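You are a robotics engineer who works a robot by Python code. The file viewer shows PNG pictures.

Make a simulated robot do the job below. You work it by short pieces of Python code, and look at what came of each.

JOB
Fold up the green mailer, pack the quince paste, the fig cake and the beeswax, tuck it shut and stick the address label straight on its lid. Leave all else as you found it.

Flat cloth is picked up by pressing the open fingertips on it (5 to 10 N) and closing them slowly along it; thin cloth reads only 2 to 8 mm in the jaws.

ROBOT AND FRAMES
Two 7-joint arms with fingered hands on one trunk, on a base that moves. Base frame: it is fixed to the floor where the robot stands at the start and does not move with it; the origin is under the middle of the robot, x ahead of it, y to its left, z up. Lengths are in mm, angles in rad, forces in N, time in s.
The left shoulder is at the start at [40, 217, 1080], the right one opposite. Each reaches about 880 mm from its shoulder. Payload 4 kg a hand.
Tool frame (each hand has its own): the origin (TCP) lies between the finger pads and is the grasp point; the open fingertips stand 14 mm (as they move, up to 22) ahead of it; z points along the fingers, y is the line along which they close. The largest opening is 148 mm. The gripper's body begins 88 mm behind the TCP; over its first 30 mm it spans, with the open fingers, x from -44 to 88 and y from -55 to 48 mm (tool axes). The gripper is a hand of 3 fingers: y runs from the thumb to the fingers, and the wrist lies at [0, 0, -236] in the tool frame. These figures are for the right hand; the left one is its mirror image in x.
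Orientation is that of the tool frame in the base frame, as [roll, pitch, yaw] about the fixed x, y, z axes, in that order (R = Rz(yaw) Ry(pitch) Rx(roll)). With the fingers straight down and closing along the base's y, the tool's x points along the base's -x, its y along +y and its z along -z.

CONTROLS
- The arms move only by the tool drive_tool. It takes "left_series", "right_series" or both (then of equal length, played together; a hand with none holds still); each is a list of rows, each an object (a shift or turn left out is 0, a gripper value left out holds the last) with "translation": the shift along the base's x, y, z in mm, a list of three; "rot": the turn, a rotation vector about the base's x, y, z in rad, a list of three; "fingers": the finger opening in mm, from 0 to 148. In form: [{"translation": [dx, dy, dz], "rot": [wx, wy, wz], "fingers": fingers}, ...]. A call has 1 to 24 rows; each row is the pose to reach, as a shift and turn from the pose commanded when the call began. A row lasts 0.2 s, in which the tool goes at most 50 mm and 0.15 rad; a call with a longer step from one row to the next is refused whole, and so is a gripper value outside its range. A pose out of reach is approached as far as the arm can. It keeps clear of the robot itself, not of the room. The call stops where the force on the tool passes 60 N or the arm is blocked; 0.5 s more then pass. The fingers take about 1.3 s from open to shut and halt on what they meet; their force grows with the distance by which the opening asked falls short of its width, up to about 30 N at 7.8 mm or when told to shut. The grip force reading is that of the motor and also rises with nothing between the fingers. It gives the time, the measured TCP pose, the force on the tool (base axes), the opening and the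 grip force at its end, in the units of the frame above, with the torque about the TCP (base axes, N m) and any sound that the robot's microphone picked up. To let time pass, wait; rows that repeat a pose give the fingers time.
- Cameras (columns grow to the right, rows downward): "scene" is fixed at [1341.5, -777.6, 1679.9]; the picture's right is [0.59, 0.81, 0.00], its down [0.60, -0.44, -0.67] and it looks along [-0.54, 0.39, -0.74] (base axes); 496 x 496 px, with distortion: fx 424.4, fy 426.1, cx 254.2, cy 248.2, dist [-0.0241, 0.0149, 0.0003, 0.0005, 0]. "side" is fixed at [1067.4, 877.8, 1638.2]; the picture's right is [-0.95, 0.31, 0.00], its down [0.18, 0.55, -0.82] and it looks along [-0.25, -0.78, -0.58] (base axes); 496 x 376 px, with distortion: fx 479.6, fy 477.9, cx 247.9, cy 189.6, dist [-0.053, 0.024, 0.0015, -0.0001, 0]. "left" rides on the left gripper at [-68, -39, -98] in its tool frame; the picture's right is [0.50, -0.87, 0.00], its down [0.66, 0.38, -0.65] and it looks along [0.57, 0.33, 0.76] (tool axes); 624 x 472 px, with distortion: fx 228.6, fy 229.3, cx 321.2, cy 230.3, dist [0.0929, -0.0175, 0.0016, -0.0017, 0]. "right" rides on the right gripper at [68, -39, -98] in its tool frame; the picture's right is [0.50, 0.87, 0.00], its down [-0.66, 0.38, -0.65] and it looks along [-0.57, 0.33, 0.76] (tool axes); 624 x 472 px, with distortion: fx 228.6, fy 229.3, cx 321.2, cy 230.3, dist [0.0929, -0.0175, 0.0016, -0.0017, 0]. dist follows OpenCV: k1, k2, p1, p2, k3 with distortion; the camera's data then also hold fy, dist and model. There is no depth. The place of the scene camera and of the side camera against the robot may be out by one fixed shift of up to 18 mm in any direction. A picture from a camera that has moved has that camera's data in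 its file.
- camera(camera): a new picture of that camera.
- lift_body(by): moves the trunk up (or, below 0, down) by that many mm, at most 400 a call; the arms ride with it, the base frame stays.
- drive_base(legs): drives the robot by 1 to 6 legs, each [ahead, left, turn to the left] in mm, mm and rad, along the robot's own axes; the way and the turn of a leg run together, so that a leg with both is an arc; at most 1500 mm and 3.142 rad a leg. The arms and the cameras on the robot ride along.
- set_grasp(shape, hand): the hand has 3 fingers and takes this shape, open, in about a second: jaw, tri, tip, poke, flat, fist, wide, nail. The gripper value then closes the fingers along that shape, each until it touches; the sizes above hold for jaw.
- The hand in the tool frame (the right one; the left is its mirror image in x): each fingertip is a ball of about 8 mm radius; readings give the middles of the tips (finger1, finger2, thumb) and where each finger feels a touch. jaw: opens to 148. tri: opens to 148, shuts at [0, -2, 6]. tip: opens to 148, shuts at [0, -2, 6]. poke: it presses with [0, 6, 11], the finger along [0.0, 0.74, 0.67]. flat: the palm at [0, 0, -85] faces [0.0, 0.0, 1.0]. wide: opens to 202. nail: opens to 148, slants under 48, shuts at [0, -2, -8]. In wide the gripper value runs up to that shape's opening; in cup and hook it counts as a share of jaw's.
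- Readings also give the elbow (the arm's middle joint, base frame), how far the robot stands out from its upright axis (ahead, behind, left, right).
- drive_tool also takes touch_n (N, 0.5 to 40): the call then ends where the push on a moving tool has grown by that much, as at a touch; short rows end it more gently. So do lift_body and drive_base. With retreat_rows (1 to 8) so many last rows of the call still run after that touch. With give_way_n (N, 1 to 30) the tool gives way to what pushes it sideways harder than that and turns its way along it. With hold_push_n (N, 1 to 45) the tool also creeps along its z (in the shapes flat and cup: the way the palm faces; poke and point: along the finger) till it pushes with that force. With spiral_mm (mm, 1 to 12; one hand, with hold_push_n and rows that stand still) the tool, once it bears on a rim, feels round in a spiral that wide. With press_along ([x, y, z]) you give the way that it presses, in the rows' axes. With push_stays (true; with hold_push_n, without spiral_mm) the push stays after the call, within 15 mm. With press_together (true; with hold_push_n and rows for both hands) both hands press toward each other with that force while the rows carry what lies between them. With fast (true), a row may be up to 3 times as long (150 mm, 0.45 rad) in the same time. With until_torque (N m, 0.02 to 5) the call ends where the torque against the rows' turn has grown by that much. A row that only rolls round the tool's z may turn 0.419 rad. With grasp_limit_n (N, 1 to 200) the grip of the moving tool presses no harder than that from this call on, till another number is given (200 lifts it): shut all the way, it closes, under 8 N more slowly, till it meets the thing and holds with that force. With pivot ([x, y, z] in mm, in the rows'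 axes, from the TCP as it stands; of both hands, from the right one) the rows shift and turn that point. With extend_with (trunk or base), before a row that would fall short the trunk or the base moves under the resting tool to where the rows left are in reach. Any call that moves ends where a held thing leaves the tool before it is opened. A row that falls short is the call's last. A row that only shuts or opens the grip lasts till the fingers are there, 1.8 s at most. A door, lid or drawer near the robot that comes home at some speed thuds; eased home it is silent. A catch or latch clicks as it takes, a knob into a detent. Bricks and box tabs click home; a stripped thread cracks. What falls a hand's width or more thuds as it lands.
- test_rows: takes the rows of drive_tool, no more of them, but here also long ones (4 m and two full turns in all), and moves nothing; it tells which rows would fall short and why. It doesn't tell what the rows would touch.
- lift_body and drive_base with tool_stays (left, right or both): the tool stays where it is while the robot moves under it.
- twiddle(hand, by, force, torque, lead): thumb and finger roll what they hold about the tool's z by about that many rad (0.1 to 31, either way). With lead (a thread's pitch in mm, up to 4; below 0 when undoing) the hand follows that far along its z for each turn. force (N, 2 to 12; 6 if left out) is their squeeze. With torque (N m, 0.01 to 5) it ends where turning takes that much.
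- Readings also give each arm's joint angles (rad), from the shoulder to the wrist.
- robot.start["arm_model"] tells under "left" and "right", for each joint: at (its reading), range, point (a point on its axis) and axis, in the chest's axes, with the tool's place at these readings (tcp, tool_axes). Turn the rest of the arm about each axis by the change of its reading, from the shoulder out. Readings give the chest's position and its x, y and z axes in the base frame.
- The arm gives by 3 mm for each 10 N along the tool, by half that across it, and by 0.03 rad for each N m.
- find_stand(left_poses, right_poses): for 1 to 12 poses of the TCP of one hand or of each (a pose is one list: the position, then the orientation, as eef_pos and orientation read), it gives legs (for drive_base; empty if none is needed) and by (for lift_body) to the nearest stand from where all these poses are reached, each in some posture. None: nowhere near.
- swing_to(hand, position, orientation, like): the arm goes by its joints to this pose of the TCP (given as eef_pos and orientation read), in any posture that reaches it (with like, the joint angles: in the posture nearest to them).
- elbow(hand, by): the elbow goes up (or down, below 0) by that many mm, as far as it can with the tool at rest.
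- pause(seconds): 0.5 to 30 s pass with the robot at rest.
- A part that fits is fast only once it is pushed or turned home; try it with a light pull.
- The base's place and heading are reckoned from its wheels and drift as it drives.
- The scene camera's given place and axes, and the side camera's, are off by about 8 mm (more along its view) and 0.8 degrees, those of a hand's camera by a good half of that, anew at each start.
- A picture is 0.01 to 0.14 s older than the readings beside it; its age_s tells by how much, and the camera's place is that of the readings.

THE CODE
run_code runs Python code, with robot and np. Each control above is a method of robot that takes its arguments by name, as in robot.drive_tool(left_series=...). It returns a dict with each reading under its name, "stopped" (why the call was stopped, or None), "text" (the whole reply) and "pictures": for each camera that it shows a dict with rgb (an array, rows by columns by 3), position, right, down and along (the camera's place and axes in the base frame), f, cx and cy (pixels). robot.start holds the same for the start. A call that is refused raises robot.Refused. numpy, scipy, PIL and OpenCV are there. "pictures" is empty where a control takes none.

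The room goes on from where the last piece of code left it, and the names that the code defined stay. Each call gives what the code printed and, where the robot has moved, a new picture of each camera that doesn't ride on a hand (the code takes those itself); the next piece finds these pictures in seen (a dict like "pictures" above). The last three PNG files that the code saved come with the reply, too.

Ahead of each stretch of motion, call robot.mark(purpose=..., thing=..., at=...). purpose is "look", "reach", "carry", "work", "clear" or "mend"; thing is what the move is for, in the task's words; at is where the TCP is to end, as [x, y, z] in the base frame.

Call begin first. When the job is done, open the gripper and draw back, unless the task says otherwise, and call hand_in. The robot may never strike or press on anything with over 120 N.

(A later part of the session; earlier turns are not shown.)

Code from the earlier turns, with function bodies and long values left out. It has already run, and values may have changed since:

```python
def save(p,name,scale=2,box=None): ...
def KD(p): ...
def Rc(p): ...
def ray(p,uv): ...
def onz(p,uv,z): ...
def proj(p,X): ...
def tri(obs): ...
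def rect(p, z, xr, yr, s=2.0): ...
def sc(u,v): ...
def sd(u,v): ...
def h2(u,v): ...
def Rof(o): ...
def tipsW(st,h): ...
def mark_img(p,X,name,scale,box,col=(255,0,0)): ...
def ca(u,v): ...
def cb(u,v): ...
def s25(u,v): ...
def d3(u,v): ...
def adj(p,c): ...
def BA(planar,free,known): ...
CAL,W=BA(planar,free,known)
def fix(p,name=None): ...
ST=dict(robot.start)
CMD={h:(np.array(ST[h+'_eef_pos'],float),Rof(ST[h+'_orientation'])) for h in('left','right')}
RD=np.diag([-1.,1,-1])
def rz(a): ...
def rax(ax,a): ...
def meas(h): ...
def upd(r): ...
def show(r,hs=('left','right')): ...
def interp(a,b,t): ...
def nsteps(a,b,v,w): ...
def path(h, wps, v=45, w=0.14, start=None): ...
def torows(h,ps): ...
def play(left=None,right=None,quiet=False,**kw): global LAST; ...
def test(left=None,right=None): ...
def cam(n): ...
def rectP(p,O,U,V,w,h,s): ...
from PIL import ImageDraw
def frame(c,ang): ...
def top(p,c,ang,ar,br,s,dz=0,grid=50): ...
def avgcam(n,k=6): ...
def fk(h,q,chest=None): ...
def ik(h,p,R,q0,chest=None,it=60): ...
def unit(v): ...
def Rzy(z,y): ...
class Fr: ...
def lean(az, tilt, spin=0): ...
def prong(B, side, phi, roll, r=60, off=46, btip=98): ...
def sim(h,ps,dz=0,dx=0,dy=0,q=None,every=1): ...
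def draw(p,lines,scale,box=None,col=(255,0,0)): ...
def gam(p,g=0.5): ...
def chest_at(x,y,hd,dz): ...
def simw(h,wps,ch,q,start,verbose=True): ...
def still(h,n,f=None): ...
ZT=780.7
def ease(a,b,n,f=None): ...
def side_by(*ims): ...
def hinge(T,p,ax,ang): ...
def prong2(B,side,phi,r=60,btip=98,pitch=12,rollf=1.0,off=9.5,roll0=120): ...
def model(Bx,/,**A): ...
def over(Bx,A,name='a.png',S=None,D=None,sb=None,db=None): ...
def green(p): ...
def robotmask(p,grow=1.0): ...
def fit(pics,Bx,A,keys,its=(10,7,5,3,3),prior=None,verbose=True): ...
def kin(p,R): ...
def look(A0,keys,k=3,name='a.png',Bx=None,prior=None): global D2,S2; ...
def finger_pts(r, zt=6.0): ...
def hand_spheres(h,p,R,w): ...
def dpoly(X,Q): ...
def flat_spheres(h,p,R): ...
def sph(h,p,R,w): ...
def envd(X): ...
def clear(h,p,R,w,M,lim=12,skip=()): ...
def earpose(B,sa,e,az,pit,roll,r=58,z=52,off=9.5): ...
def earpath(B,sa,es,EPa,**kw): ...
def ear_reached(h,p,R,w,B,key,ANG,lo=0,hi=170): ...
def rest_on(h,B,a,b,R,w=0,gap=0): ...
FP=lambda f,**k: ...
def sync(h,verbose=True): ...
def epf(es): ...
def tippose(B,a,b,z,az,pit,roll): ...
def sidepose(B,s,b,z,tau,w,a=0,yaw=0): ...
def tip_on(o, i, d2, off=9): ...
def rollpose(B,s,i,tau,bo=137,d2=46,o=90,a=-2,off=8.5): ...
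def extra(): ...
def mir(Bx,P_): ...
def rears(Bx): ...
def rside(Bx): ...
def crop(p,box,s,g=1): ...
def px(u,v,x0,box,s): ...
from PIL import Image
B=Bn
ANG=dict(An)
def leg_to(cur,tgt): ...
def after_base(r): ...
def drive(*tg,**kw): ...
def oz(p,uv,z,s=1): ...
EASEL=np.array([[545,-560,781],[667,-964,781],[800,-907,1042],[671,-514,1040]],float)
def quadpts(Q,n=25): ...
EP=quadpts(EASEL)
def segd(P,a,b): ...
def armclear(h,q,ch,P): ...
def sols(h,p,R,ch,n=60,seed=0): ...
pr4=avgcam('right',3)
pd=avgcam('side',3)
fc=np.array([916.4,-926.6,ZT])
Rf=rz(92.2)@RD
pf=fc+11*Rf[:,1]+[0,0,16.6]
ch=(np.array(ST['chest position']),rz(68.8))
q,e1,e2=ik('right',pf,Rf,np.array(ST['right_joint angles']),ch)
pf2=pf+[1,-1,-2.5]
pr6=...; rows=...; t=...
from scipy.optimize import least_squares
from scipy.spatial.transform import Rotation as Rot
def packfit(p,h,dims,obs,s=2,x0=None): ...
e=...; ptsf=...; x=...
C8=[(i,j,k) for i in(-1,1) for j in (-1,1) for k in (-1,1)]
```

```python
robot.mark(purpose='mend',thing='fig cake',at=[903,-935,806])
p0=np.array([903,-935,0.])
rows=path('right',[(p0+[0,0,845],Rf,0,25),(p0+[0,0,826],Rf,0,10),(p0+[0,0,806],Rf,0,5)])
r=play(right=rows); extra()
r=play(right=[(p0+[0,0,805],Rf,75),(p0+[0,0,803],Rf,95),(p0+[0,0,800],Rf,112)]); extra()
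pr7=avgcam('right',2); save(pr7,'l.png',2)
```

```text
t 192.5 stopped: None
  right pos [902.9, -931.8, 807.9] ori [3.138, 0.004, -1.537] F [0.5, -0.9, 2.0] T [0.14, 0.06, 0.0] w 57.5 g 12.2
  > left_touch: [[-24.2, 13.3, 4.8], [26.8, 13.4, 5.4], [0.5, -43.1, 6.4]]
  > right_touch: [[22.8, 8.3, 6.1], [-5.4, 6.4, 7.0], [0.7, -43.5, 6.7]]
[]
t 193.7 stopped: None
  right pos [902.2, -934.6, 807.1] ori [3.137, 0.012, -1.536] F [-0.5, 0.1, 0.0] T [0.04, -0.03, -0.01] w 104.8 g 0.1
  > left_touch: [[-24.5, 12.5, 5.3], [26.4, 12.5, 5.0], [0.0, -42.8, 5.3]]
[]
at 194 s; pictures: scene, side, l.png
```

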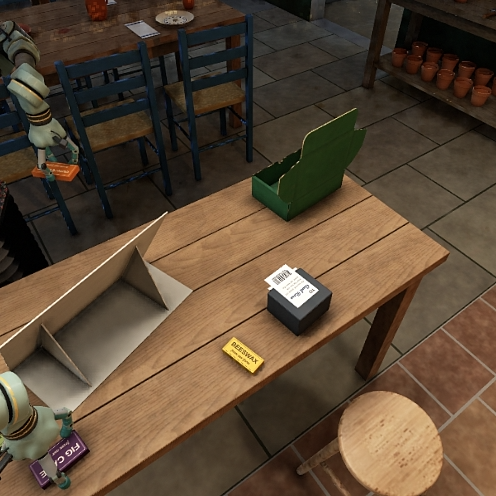

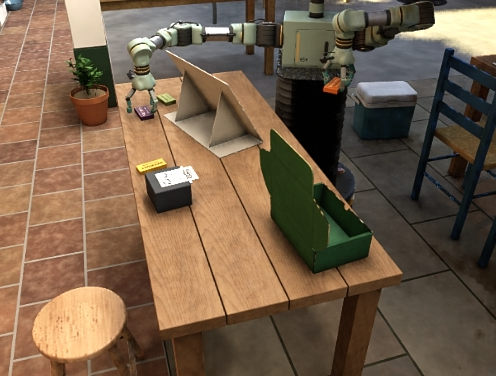

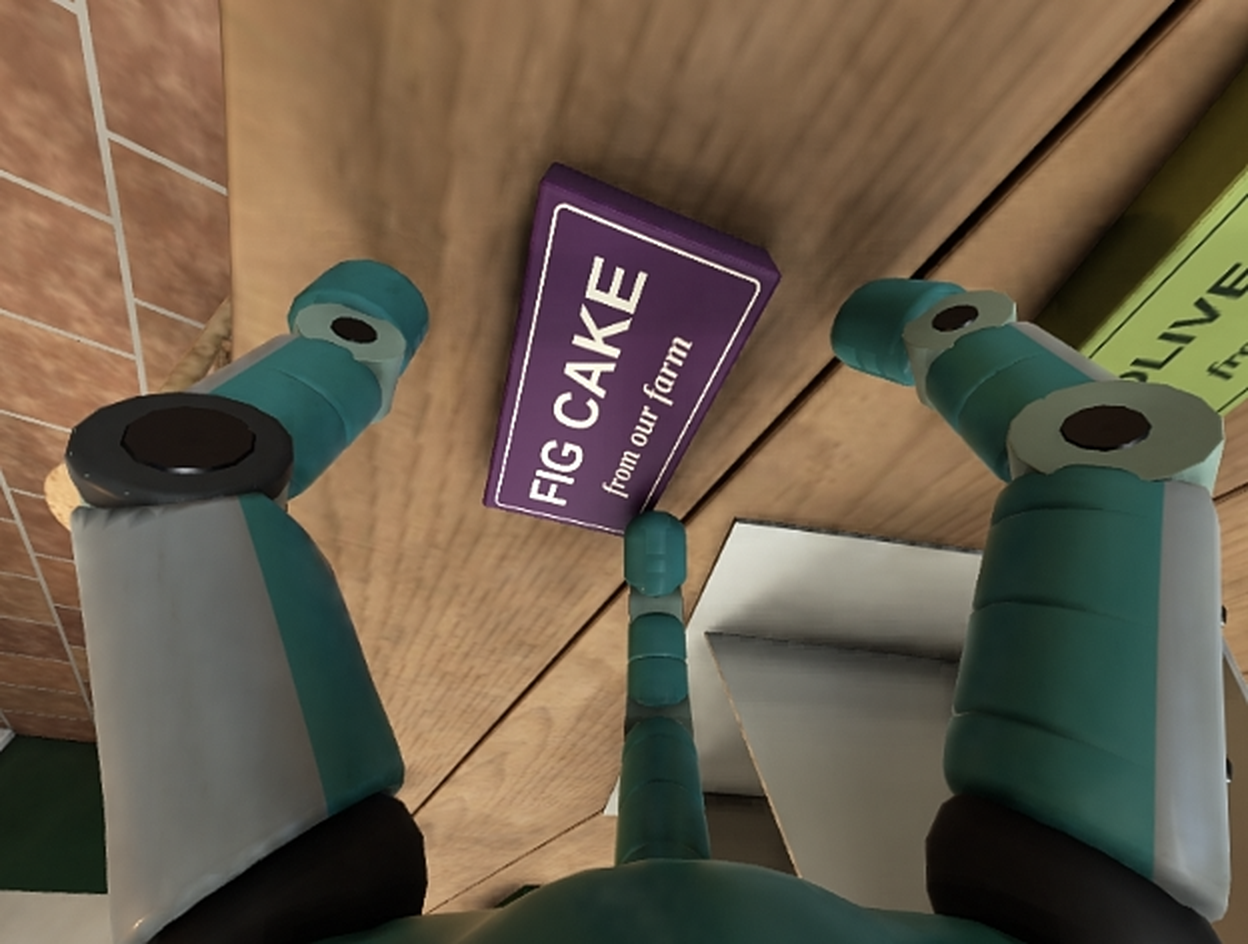

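```python
P=np.array([oz(pr7,uv,ZT+16,2) for uv in [(540,183),(781,275),(484,503)]])
print(np.round(P,1),np.linalg.norm(P[0]-P[1]),np.linalg.norm(P[0]-P[2]))
cen=(P[1]+P[2])/2; angf=np.degrees(np.arctan2(*(P[2]-P[0])[[1,0]])); print(cen,angf)
print(CMD['right'][0],meas('right')[0],ST['right_joint angles'],ST['chest position'],ST['right_fingertips'],pr7['position'])
print(r['text'])
```

```text
[[ 950.2 -973.8  796.7]
 [ 897.2 -986.3  796.7]
 [ 929.1 -878.4  796.7]] 54.39690324100814 97.70352940346672
[ 913.169 -932.349  796.7  ] 102.43304446504396
[ 903. -935.  800.] [ 902.2 -934.6  807.1] [1.833, 1.37, -1.81, 1.112, -2.159, 1.953, 0.267] [133.1, -1068.9, 1013.3] [[53.0, 31.6, 5.8], [-52.2, 29.6, 4.5], [0.3, -72.0, 6.0]] [  943.5 -1002.3   903.3]
time_s: 193.7
left_eef_pos: [188.9, -662.5, 939.9]
left_orientation: [3.141, -0.002, -2.367]
left_wrist_force: [-0.5, 0.0, -1.8]
left_ft_torque: [-0.01, 0.02, 0.02]
left_width: 65.8
left_grip_force: 14.0
left_shape: jaw
left_fingertips: [[-23.8, 17.4, 3.9], [27.2, 17.4, 5.1], [0.3, -48.5, 6.4]]
left_touch: [[-24.5, 12.5, 5.3], [26.4, 12.5, 5.0], [0.0, -42.8, 5.3]]
left_joint angles: [2.135, 0.49, -1.756, 1.967, -1.632, 1.78, -1.148]
left_elbow: [-88.2, -635.0, 1188.2]
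right_eef_pos: [902.2, -934.6, 807.1]
right_orientation: [3.137, 0.012, -1.536]
right_wrist_force: [-0.5, 0.1, 0.0]
right_ft_torque: [0.04, -0.03, -0.01]
right_width: 104.8
right_grip_force: 0.1
right_shape: jaw
right_fingertips: [[53.0, 31.6, 5.8], [-52.2, 29.6, 4.5], [0.3, -72.0, 6.0]]
right_joint angles: [1.833, 1.37, -1.81, 1.112, -2.159, 1.953, 0.267]
right_elbow: [710.1, -1145.8, 1032.1]
right joints allow a turn about the tool's z of: [2.793, -3.316]
trunk travel left (down, up): [-183.0, 322.0]
robot x, y, heading: [130.8, -1070.9, 1.199]
stands out: [471.0, 276.0, 427.0, 759.0]
chest position: [133.1, -1068.9, 1013.3]
chest axes: [[0.3593, 0.9332, -0.0017], [-0.9332, 0.3593, 0.0003], [0.0009, 0.0015, 1.0]]
at 194 s; pictures: none, as the robot has not moved
```

```python
sync('right'); sync('left'); print(CMD['right'][0],CMD['left'][0])
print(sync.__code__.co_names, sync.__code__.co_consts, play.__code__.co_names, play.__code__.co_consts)
```

```text
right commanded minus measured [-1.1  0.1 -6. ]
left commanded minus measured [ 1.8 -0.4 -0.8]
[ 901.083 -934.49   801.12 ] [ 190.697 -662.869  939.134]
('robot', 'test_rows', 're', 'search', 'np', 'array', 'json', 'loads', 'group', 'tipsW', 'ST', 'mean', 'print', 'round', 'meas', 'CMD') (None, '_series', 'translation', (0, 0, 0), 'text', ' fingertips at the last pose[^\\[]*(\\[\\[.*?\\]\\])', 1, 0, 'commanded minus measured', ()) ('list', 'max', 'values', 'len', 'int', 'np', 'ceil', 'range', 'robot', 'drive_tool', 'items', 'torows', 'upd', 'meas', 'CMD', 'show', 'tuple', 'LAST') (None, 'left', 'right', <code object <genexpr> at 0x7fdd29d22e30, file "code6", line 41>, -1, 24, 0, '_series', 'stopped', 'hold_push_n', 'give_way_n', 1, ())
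at 194 s; pictures: scene, side
```

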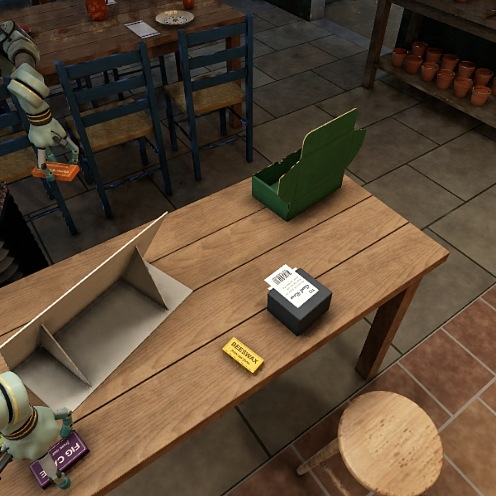

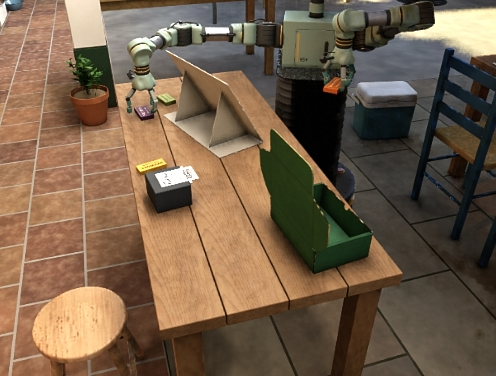

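```python
Rf=rz(102.4)@RD
pf=np.array([913.2,-932.3,ZT])+11*Rf[:,1]+[0,0,14.5]
robot.mark(purpose='mend',thing='fig cake',at=[float(x) for x in pf])
r=play(right=ease(CMD['right'],(pf,Rf),3,112)+[(pf,Rf,112)]); extra(); print(pf)
```

```text
t 195.0 stopped: None
  right pos [903.5, -935.2, 794.9] ori [-3.135, -0.011, -1.351] F [0.2, 0.5, -0.1] T [-0.01, -0.01, 0.01] w 115.6 g 0.1
  > left_touch: [[-23.8, 13.9, 5.2], [26.9, 12.5, 4.6], [-0.2, -43.5, 6.1]]
[]
[ 902.457 -934.662  795.2  ]
at 195 s; pictures: scene, side
```

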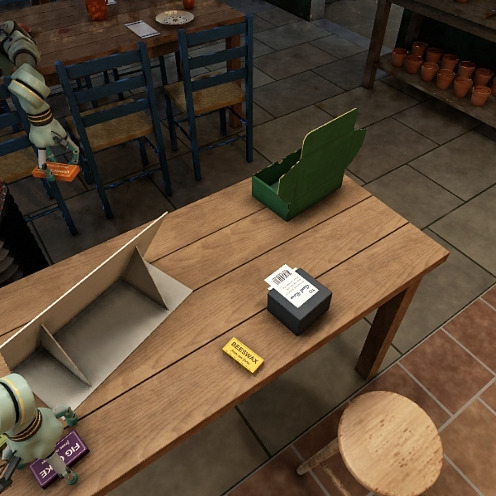

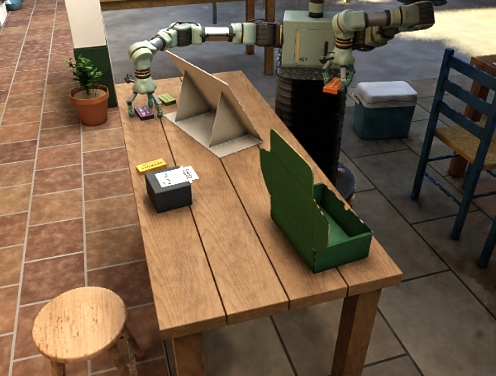

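```python
r=play(right=still('right',5,0),grasp_limit_n=12); print(ST['right_fingertips'])
pr8=avgcam('right',2); save(pr8,'l.png',2)
```

```text
t 198.2 stopped: None
  right pos [903.3, -934.1, 795.4] ori [-3.135, -0.011, -1.351] F [-0.5, -0.4, -0.5] T [0.0, 0.06, 0.01] w 64.9 g 12.2
  > left_touch: [[-24.6, 13.4, 5.7], [27.0, 13.4, 5.3], [0.1, -42.6, 6.2]]
  > right_touch: [[21.4, 11.7, 3.8], [-25.2, 11.5, 4.5], [0.0, -43.3, 6.2]]
[[20.9, 18.7, 4.5], [-25.3, 17.4, 2.8], [0.1, -48.1, 5.7]]
at 198 s; pictures: scene, side, l.png
```

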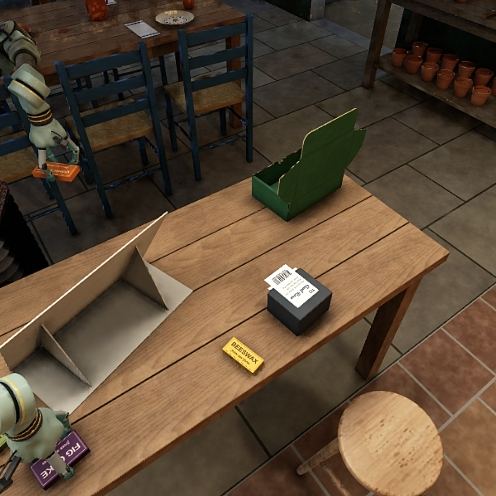

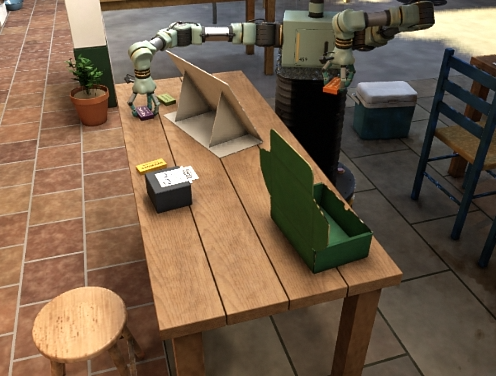

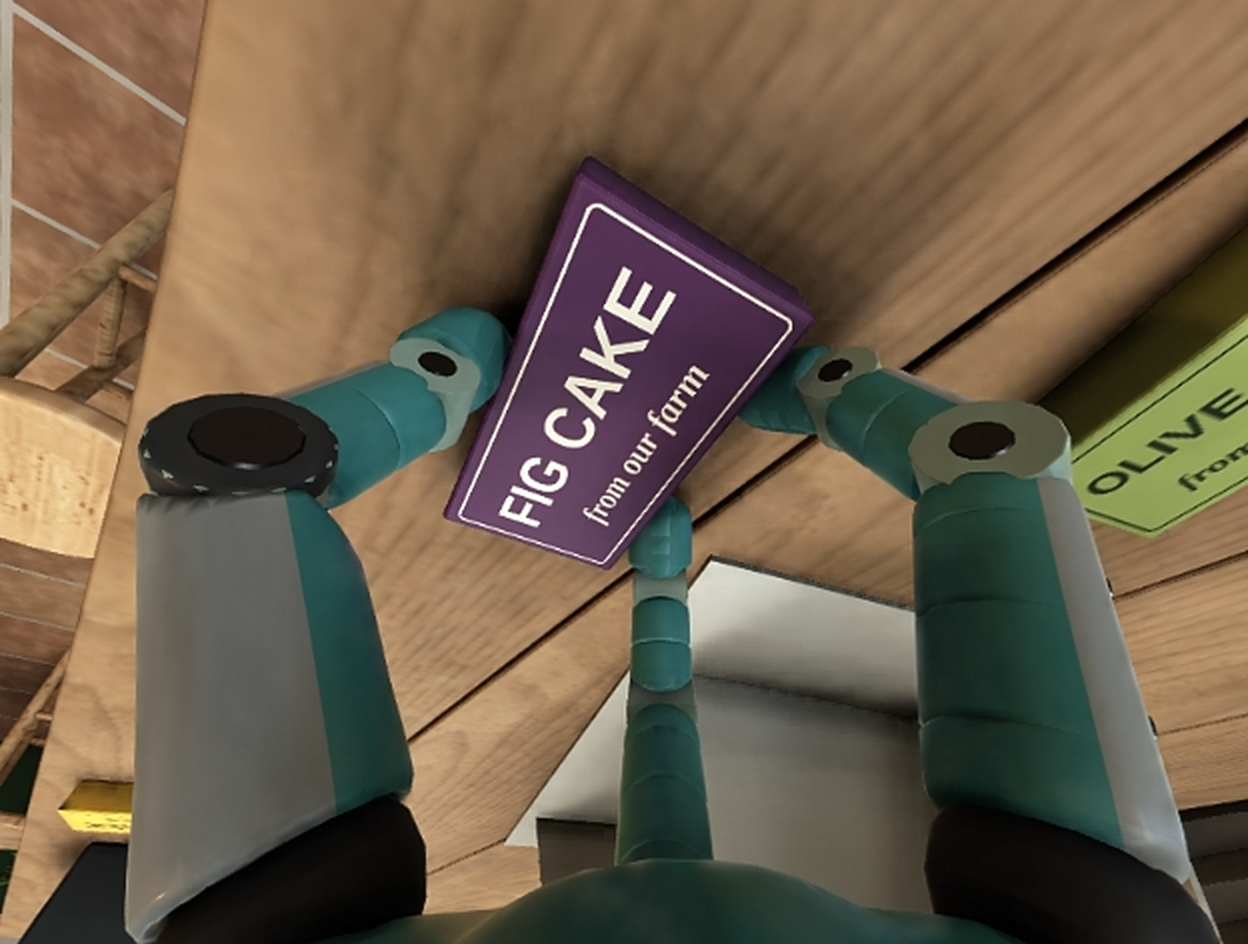

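```python
robot.mark(purpose='carry',thing='fig cake',at=[885,-955,905])
rows=path('right',[(pf+[0,0,6],Rf,0,6),(pf+[0,0,25],Rf,0,19)])+ease((pf+[0,0,25],Rf),(np.array([885,-955,905.]),rz(115)@RD),5,0)
t=test(right=rows)
if 'short' not in t['text']:
    r=play(right=rows); extra(); print(ST['right_fingertips'],ST['right_joint angles'],ST['right_elbow'])
pr9=avgcam('right',2); side_by(Image.fromarray(pr8['rgb']),Image.fromarray(pr9['rgb'])).save('l.png')
```

```text
every row is in reach
right fingertips at the last pose, as now bent (base frame): [[878.0, -982.0, 901.0], [858.0, -940.0, 902.0], [929.0, -935.0, 899.0]]
t 200.1 stopped: None
  right pos [886.5, -956.4, 903.5] ori [-3.134, -0.012, -1.136] F [-0.2, -0.8, -0.9] T [-0.02, -0.01, -0.01] w 62.8 g 11.7
  > left_touch: [[-24.8, 12.9, 5.5], [27.5, 13.0, 5.1], [-0.1, -42.8, 5.9]]
  > right_touch: [[18.0, 12.1, 4.0], [-22.5, 11.1, 3.3], [-0.2, -43.1, 6.3]]
[]
[[18.5, 17.0, 4.2], [-21.9, 16.5, 3.3], [0.1, -48.1, 5.7]] [2.222, 1.393, -1.941, 1.201, -2.466, 2.363, -0.33] [706.5, -1163.2, 1061.0]
at 200 s; pictures: scene, side, l.png
```

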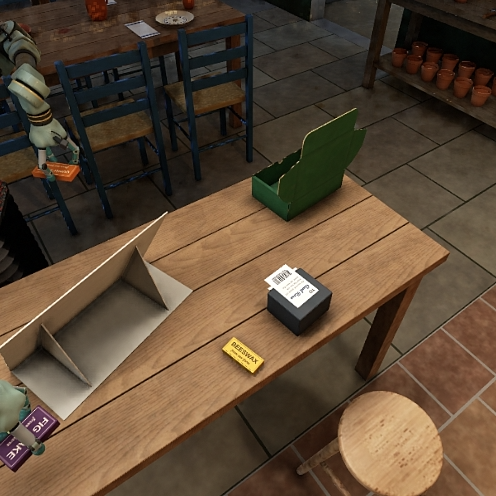

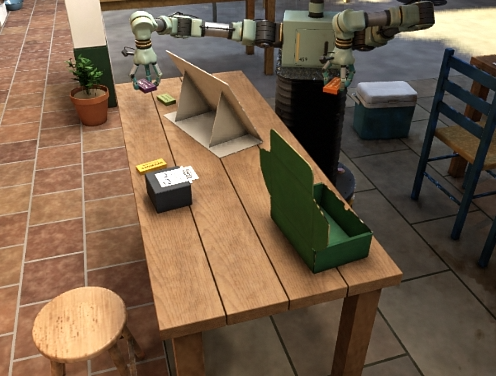

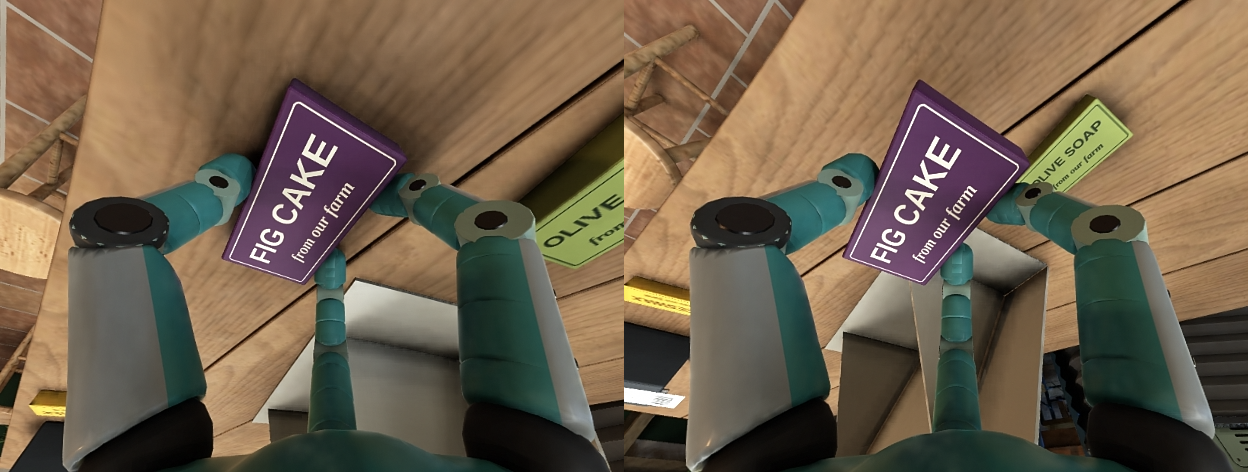

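```python
def Dapply(D,X):   # odom -> true ; D=(dx,dy,deg,cx,cy)
    X=np.array(X,float); c=np.array([D[3],D[4],0]); return (X-c)@rz(D[2]).T+c+[D[0],D[1],0]
def Dinv(D,X):
    X=np.array(X,float); c=np.array([D[3],D[4],0]); return (X-c-[D[0],D[1],0])@rz(D[2])+c
def drift(obs):   # (picture, odom point, uv)
    c=ST['robot x, y, heading'][:2]
    f=least_squares(lambda x:np.concatenate([np.ravel(proj(p,Dapply([*x,*c],[X])))-uv for p,X,uv in obs]),[0,0,0.])
    print('drift',np.round(f.x,2),'res',np.round(f.fun,1)); return [*f.x,*c]
ps=avgcam('scene',3); pd=avgcam('side',3)
TL=np.array(tipsW(ST,'left')); TR=np.array(tipsW(ST,'right'))
D=drift([(pd,TL[0],(341,87.5)),(pd,TL[2],(325,82)),(ps,TL[0],(69.5,162.5)),(ps,TL[2],(50,177)),(pr_:=pd,np.array([839.8,-903.7,782.7]),proj(pd,np.array([[840,-897,782.7]]))[0]),(ps,np.array([839.8,-903.7,782.7]),proj(ps,np.array([[840,-897,782.7]]))[0])])
def tipsview(D,name='a.png',s=7,hw=32):
    ims=[]
    for p in (ps,pd):
        for h in ('left','right'):
            T=Dapply(D,tipsW(ST,h)); uv=proj(p,T); c=np.round(uv.mean(0)).astype(int)
            H,W=p['rgb'].shape[:2]
            if not(0<=c[0]<W and 0<=c[1]<H): continue
            x0=min(max(c[0]-hw,0),W-2*hw); y0=min(max(c[1]-hw,0),H-2*hw)
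            im=crop(p,(x0,y0,x0+2*hw,y0+2*hw),s,0.75); d=ImageDraw.Draw(im)
            for u in uv:
                x,y=(u[0]-x0+0.5)*s,(u[1]-y0+0.5)*s; d.ellipse([x-4,y-4,x+4,y+4],outline=(255,0,0))
            ims.append(im)
    side_by(*ims).save(name)
from PIL import ImageDraw
tipsview(D,s=6)
x,y,h=ST['robot x, y, heading']; print('true base',Dapply(D,[[x,y,0]]),np.degrees(h)+D[2])
```

```text
drift [ 4.04 18.   -1.02] res [ 1.  -3.9  2.6 -3.3  0.1 -1.7  1.1 -2.4 -1.7  0.1  0.5  3. ]
true base [[  134.84  -1052.798     0.   ]] 67.79343093956226
at 200 s; pictures: a.png
```

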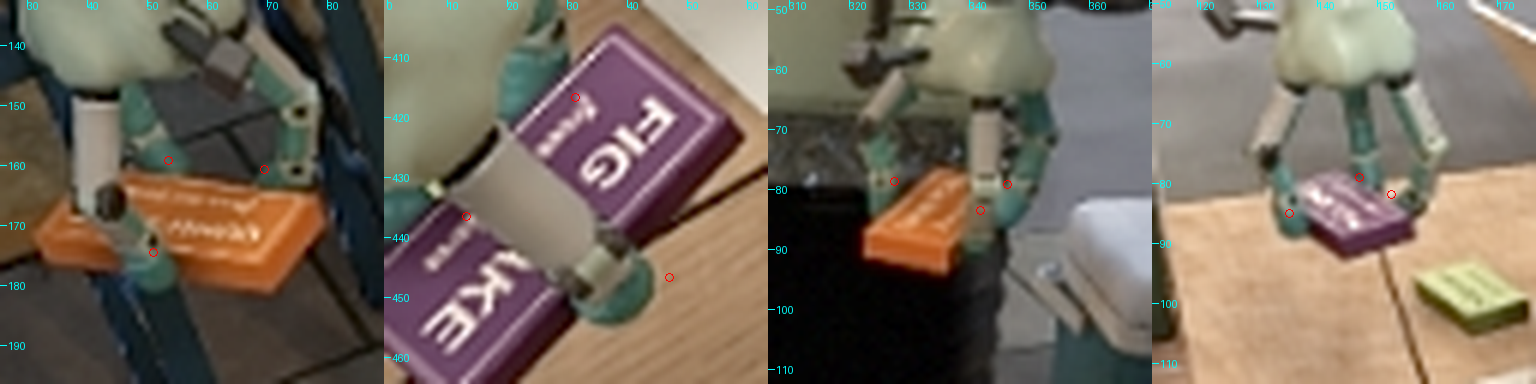

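```python
print(pd['position'],ps['position'],cam('side')['position'],fix(robot.camera(camera='side')['pictures']['side'],'side')['position'])
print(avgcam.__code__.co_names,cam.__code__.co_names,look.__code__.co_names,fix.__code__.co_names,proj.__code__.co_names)
print(CAL)
```

```text
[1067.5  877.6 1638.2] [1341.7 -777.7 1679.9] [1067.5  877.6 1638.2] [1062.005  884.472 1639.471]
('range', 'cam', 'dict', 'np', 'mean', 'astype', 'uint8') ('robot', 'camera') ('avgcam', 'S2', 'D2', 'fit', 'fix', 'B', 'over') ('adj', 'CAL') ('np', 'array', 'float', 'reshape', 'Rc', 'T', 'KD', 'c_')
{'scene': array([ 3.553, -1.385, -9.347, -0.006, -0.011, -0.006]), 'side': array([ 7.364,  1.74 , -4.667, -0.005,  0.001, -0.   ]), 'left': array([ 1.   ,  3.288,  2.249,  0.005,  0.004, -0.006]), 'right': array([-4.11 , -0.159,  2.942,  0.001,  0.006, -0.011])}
at 200 s; pictures: none, as the robot has not moved
```

```python
def shot(n,k=3): return fix(avgcam(n,k),n)
ps=shot('scene'); pd=shot('side')
print(np.round(oz(fix(pr4,'right'),(621,480),ZT+2,2),1), np.round(oz(ps,(64,419),ZT+2),1))
D=drift([(pd,TL[0],(341,87.5)),(pd,TL[2],(325,82)),(ps,TL[0],(69.5,162.5)),(ps,TL[2],(50,177)),(ps,TR[2],(37,448)),(pd,TR[2],(134.5,86))])
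tipsview(D,s=6)
x,y,h=ST['robot x, y, heading']; print('true base',Dapply(D,[[x,y,0]]),np.degrees(h)+D[2])
```

```text
[ 844.7 -900.7  782.7] [ 840.6 -896.8  782.7]
drift [-6.63 35.57 -2.71] res [ 0.3  0.   2.3  0.5 -0.4  1.4  0.4  0.3  0.4  1.3  1.5  0.7]
true base [[  124.172 -1035.234     0.   ]] 66.1068265124678
at 200 s; pictures: a.png
```

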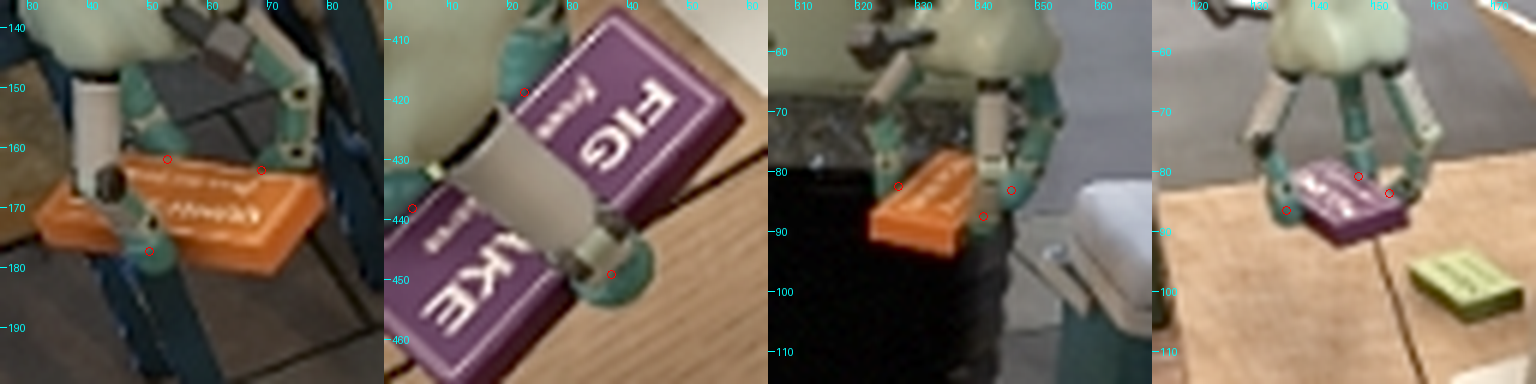

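```python
def truebase():
    x,y,h=ST['robot x, y, heading']; t=Dapply(D,[[x,y,0]])[0]; return [t[0],t[1],h+np.radians(D[2])]
def drive(*tg,**kw):
    cur=truebase(); legs=[]
    for t in tg:
        t=[t[0],t[1],np.radians(t[2])]; legs.append(leg_to(cur,t)); cur=t
    print('legs',np.round(legs,3).tolist())
    r=robot.drive_base(legs=legs,**kw); after_base(r); print('true base (old drift)',np.round(truebase()[:2]),np.degrees(truebase()[2]).round(1)); return r
robot.mark(purpose='carry',thing='quince paste and fig cake',at=[396,108,1140])
r=robot.lift_body(by=200); after_base(r); print(ST['right_fingertips'],ST['left_fingertips'])
if ST['right_eef_pos'][2]>1090 and ST['right_width']>58:
    r=drive((95,-170,30)); print(ST['right_fingertips'],ST['left_fingertips'])
ps=shot('scene'); pd=shot('side'); tipsview(D,s=6)
pl=shot('left'); pr=shot('right'); side_by(Image.fromarray(pl['rgb']),Image.fromarray(pr['rgb'])).save('l.png')
```

```text
t 203.2 stopped None base 130.8 -1070.8 68.8 chest [136.7, -1067.6, 1209.9]
  left [191.0, -662.4, 1137.1] [3.14, -0.007, -2.365] w 65.8 g 14.0 F [0.3, -0.4, -1.4] elbow [-88.4, -634.2, 1388.8]
  right [887.5, -955.8, 1104.1] [-3.136, -0.012, -1.136] w 63.5 g 11.7 F [0.2, 0.4, -1.0] elbow [707.6, -1163.8, 1263.3]
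[[19.1, 15.7, 4.1], [-21.6, 15.4, 3.7], [-0.7, -48.6, 6.5]] [[-23.8, 17.4, 3.9], [27.2, 17.4, 5.1], [0.3, -48.5, 6.4]]
legs [[634.481, 610.097, -0.63]]
t 208.5 stopped None base 76.3 -167.5 30.8 chest [79.7, -163.4, 1210.2]
  left [374.2, 121.7, 1136.1] [3.14, -0.005, -3.029] w 65.8 g 13.7 F [-0.6, 1.0, -1.7] elbow [164.6, 314.4, 1386.2]
  right [737.9, -539.6, 1104.2] [-3.136, -0.013, -1.794] w 64.0 g 11.7 F [-0.5, 0.3, -1.8] elbow [470.4, -593.4, 1262.7]
true base (old drift) [ 112. -130.] 28.1
[[19.1, 15.7, 4.1], [-23.3, 14.9, 3.8], [-0.1, -50.2, 6.0]] [[-23.8, 17.4, 3.9], [27.2, 17.4, 5.1], [0.3, -48.5, 6.4]]
at 208 s; pictures: scene, side, a.png, l.png
```

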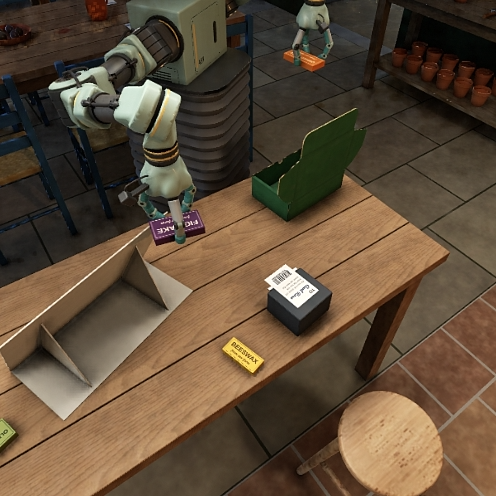

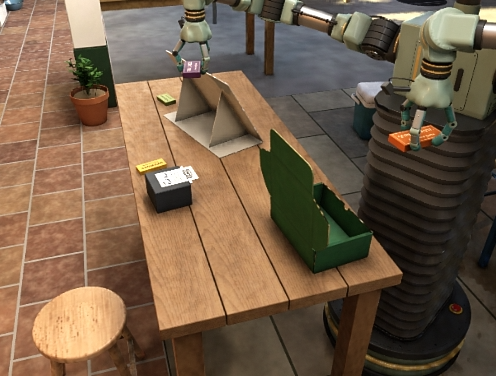

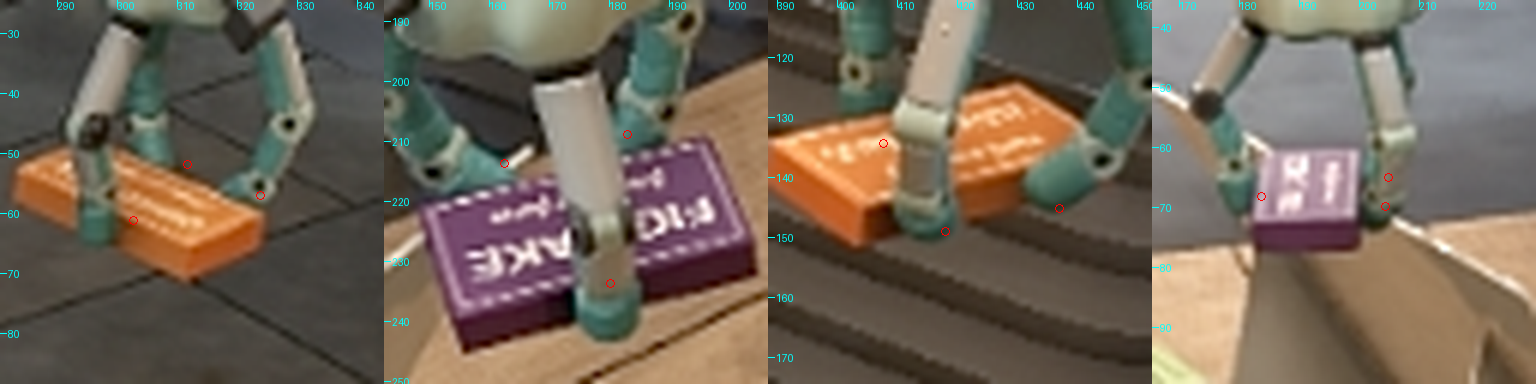

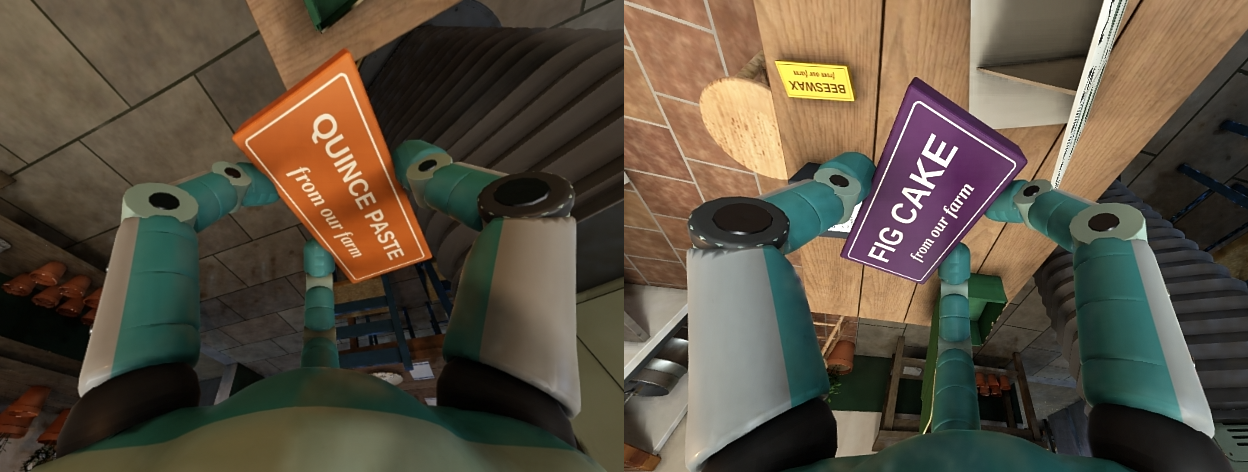

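```python
TL=np.array(tipsW(ST,'left')); TR=np.array(tipsW(ST,'right'))
print(np.round(proj(ps,Dapply(D,TL)),0).tolist(),np.round(proj(pd,Dapply(D,TL)),0).tolist(),np.round(proj(pd,Dapply(D,TR)),0).tolist())
side_by(crop(pl,(220,35,450,300),3),crop(pr,(205,60,420,300),3)).save('b.png')
xq,e,ptsq=packfit(pl,'left',(113,54,20),[((-1,1,-1),(233,140)),((-1,-1,-1),(348,64)),((1,-1,-1),(431,258)),((1,1,-1),(356,284)),((-1,-1,1),(344,48))],s=1,x0=np.array([0,-14,7,0,0,0.]))
print('quince',np.round(xq[:3],1),np.round(np.degrees(xq[3:]),1),e)
xf,e,ptsf=packfit(pr,'right',(98,54,16),[((1,-1,-1),(285,92)),((1,1,-1),(404,162)),((-1,-1,-1),(216,256)),((-1,1,-1),(295,283)),((1,-1,1),(291,77))],s=1)
print('fig',np.round(xf[:3],1),np.round(np.degrees(xf[3:]),1),e)
Cq=ptsq(xq,C8); Cf=ptsf(xf,C8)
def showpacks(D):
    ims=[]
    for p in (ps,pd):
        for C in (Cq,Cf):
            uv=proj(p,Dapply(D,C)); c=np.round(uv.mean(0)).astype(int); x0,y0=c-35; s=6
            im=crop(p,(x0,y0,x0+70,y0+70),s,0.75); d=ImageDraw.Draw(im)
            for i,u in enumerate(uv):
                x,y=(u[0]-x0+0.5)*s,(u[1]-y0+0.5)*s; d.ellipse([x-3,y-3,x+3,y+3],outline=(0,255,0)); d.text((x+4,y),str(i),fill=(0,255,0))
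            ims.append(im)
    side_by(*ims).save('a.png')
D=drift([(ps,TL[2],(295.5,62)),(pd,TL[1],(434,141.5)),(pd,TL[0],(414,146.5)),(ps,TR[2],(178.5,239)),(pd,TR[2],(179,68))])
showpacks(D)
```

```text
[[324.0, 57.0], [312.0, 52.0], [303.0, 61.0]] [[418.0, 149.0], [437.0, 145.0], [408.0, 134.0]] [[205.0, 65.0], [204.0, 70.0], [184.0, 68.0]]
quince [  5.4 -16.6   7.7] [ 3.7  0.1 -1.1] 4.090361483680596
fig [ -6.2 -20.    6.4] [2.1 1.2 1.5] 3.4375266281046493
drift [37.9  11.3  -1.39] res [ 1.8  0.5 -0.5 -0.8  1.1 -1.7  0.2  0.3  0.6 -0.5]
at 208 s; pictures: b.png, a.png
```

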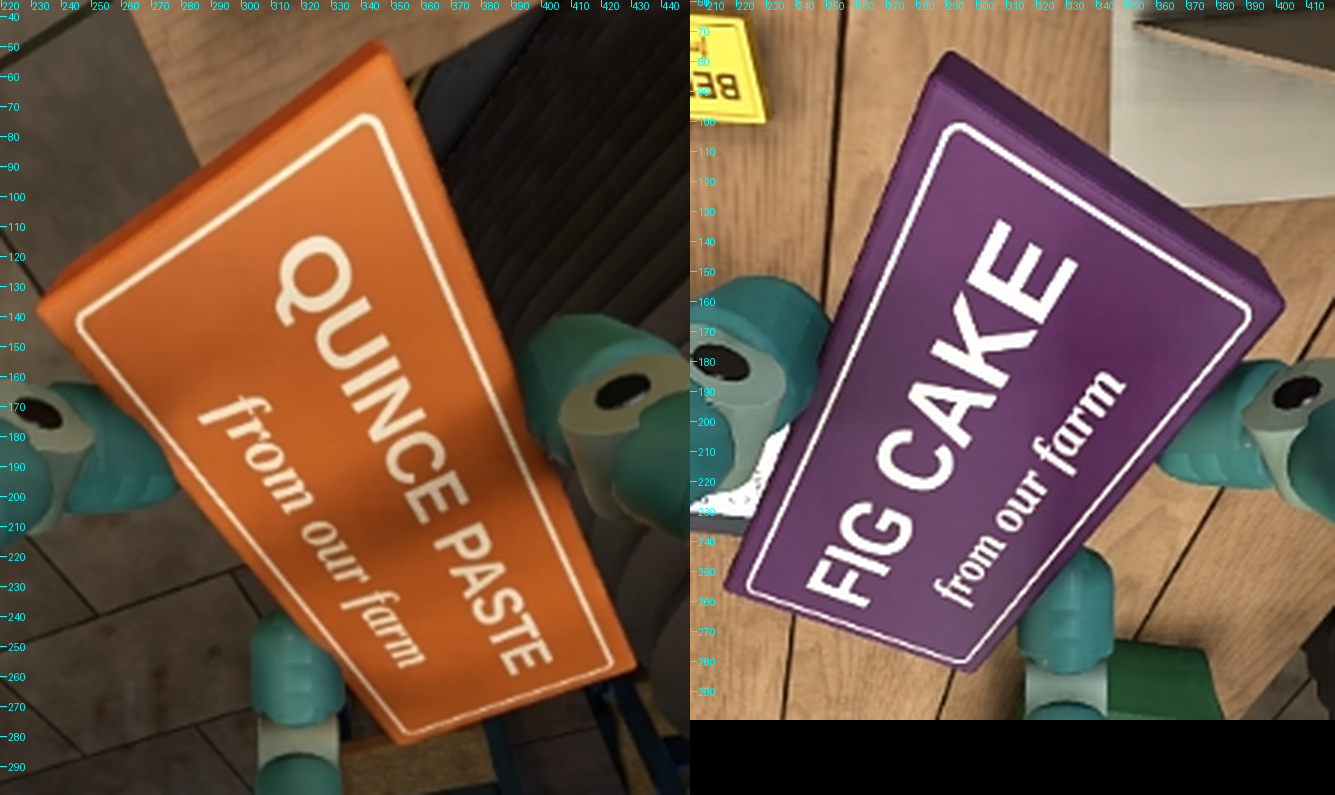

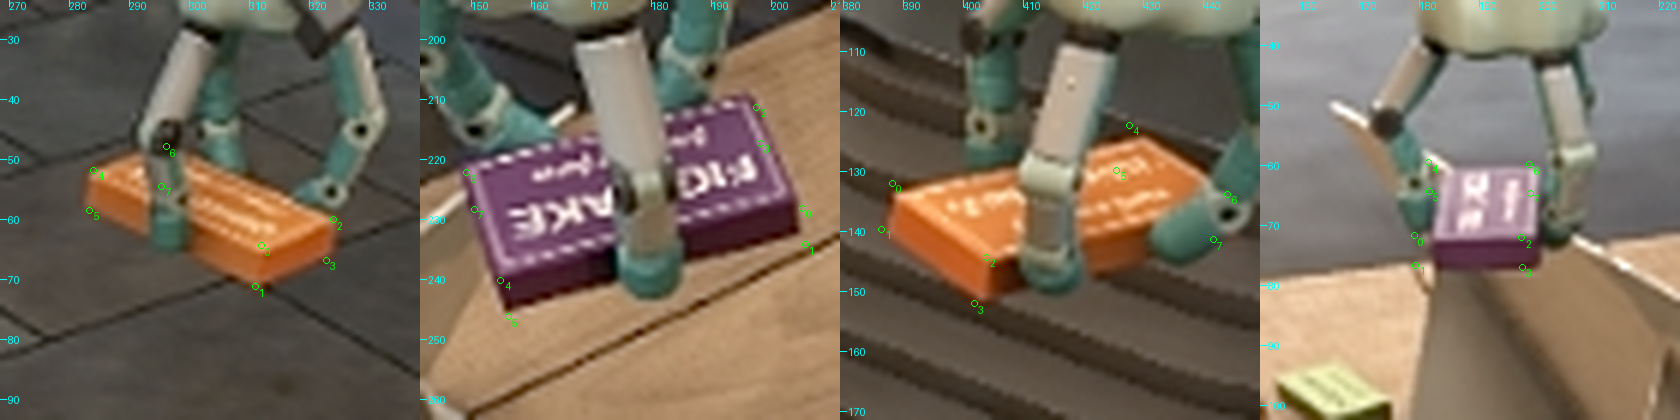

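```python
def Bodom(Bt):
    c=Dinv(D,[Bt.c])[0]; return Fr(c[0],c[1],Bt.ang-D[2])
Bn,An=look(ANG,['x','y','ang'],Bx=B); print(Bn.c,Bn.ang)
Bo=Bodom(B); Mo=model(Bo,**ANG); print(Bo.c,Bo.ang)
RqP=Bo.R@rax([0,1,0],-1.5)@RD; pqP=Bo.p(3,67,0.85+17.5)
RfP=Bo.R@rax([0,1,0],-1.5)@rz(180)@RD; pfP=Bo.p(3,-68,0.85+15)
print('tool z',RqP[:,2],RfP[:,2])
for w in (66,80,90):
    print(w,clear('left',pqP,RqP,w,Mo,15),clear('right',pfP,RfP,w,Mo,15))
pqA=pqP+[-8,0,125]
rowsL=ease(CMD['left'],(pqA,RqP),11,0)
pfA=np.array([*Bo.p(-60,-290,0)[:2],1090.]); RfA=Bo.R@rz(150)@RD
rowsR=ease(CMD['right'],(pfA,RfA),11,0)
print(pqA,pfA,CMD['right'][0]); t=test(left=rowsL,right=rowsR)
```

```text
n 543 med 0.31 {'x': '566.4±0.2', 'y': '-16.3±0.4', 'ang': '4.7±0.2'}
[566.366 -16.344 781.7  ] 4.7037037875733025
[524.731 -16.662 781.7  ] 6.0954236420077
tool z [ 0.026  0.003 -1.   ] [ 0.026  0.003 -1.   ]
66 {'base:f1': 4, 'base:f2': 2, 'base:th': 3, 'lid:cam': 1, 'iL:f1': 14, 'iL:f2': 14, 'table:f1': 6, 'table:f2': 4, 'table:th': 5} {'base:f1': 1, 'base:f2': -1, 'base:th': 0, 'lid:cam': 1, 'iR:f1': 13, 'iR:f2': 13, 'table:f1': 3, 'table:f2': 1, 'table:th': 2}
80 {'base:f1': 4, 'base:f2': 2, 'base:th': 3, 'lid:cam': 1, 'iL:f1': 13, 'iL:f2': 13, 'table:f1': 6, 'table:f2': 4, 'table:th': 5} {'base:f1': 1, 'base:f2': -1, 'base:th': 0, 'lid:cam': 1, 'iR:f1': 12, 'iR:f2': 12, 'table:f1': 3, 'table:f2': 1, 'table:th': 2}
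90 {'base:f1': 4, 'base:f2': 2, 'base:th': 3, 'lid:cam': 1, 'efL:f2': 14, 'ebL:f1': 14, 'iL:f1': 11, 'iL:f2': 11, 'table:f1': 6, 'table:f2': 4, 'table:th': 5} {'base:f1': 2, 'base:f2': -1, 'base:th': 0, 'lid:cam': 1, 'efR:f2': 13, 'ebR:f1': 13, 'iR:f1': 10, 'iR:f2': 10, 'table:f1': 4, 'table:f2': 1, 'table:th': 2}
[512.599  50.278 925.05 ] [ 495.864 -311.393 1090.   ] [ 737.9 -539.6 1104.2]
every row is in reach
left fingertips at the last pose, as now bent (base frame): [[533.0, 69.0, 923.0], [482.0, 63.0, 921.0], [516.0, 2.0, 920.0]]
right fingertips at the last pose, as now bent (base frame): [[506.0, -334.0, 1086.0], [469.0, -316.0, 1086.0], [516.0, -266.0, 1084.0]]
at 208 s; pictures: scene, side, a.png
```

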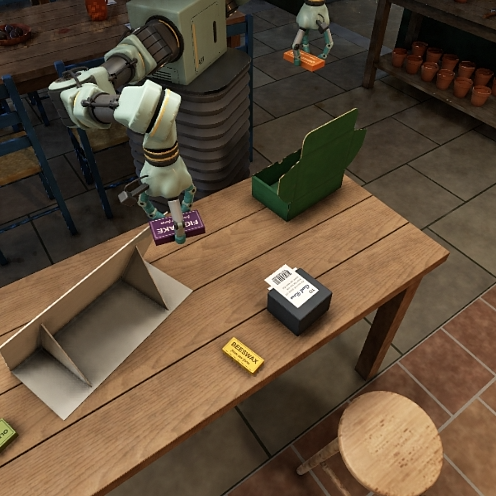

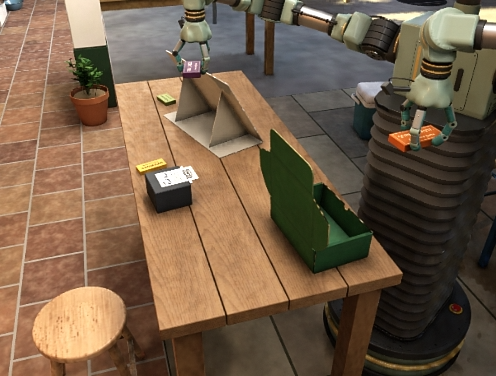

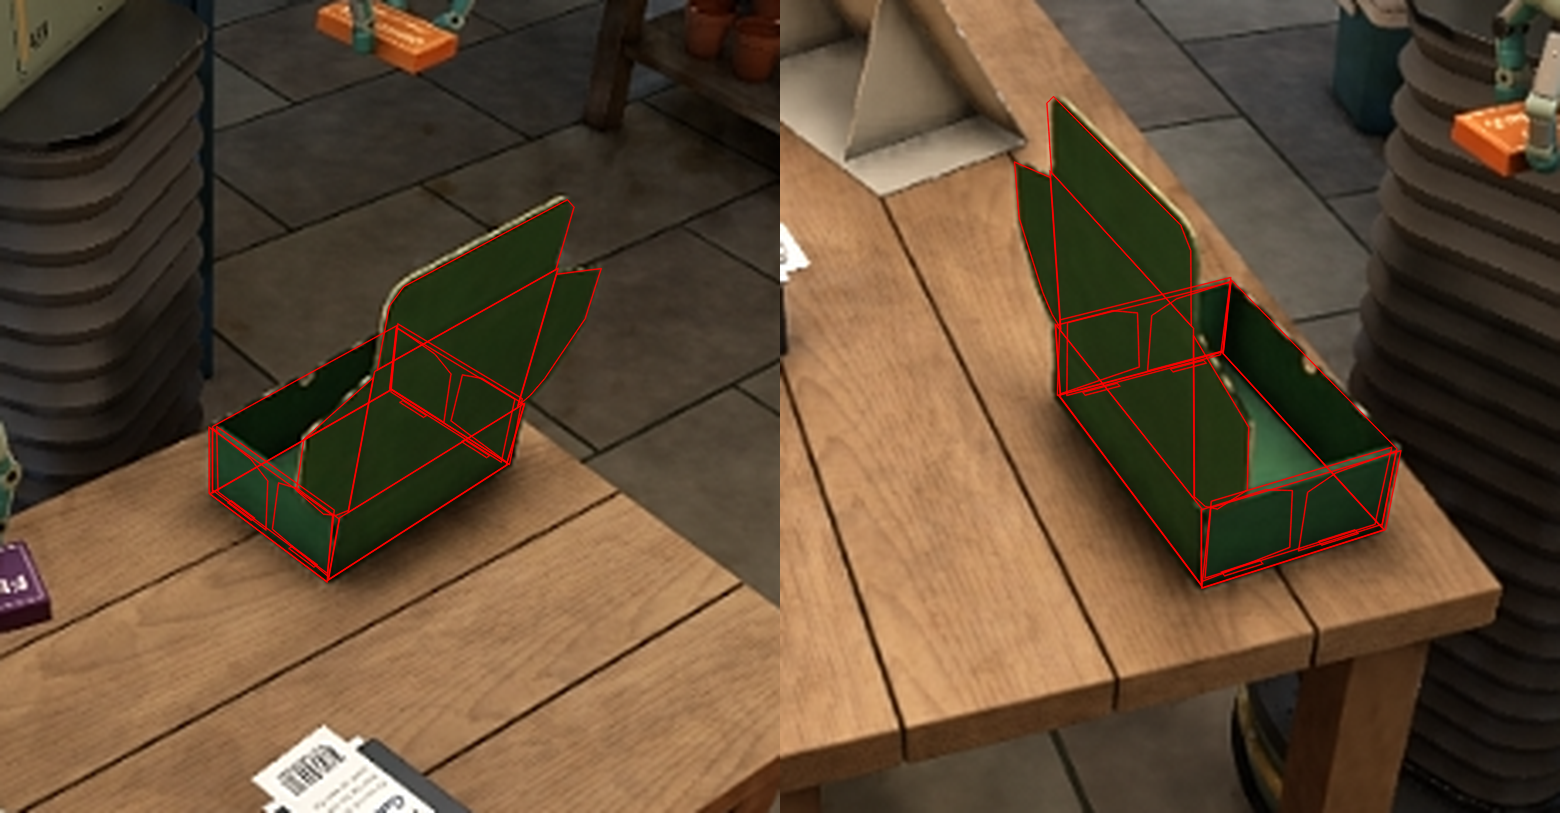

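```python
robot.mark(purpose='carry',thing='quince paste',at=[float(x) for x in pqP])
r=play(left=rowsL,right=rowsR); extra(); print(ST['right_elbow'],ST['right_joint angles'],ST['left_joint angles'])
pl=shot('left')
def drawM(p,M,s=2): return draw(p,[np.vstack([v,v[:1]]) for k,v in M.items()],s)
drawM(pl,Mo).save('l.png')
ps=shot('scene'); pd=shot('side'); tipsview(D,s=6)
```

```text
Traceback (most recent call last):
  File "code113", line 2, in <module>
    r=play(left=rowsL,right=rowsR); extra(); print(ST['right_elbow'],ST['right_joint angles'],ST['left_joint angles'])
  File "code6", line 45, in play
    r=robot.drive_tool(**{h+'_series':torows(h,s[i:i+per]) for h,s in ser.items()},**kw); upd(r)
Refused: row 5 steps farther than a row can; nothing moved
at 208 s; pictures: scene, side
```

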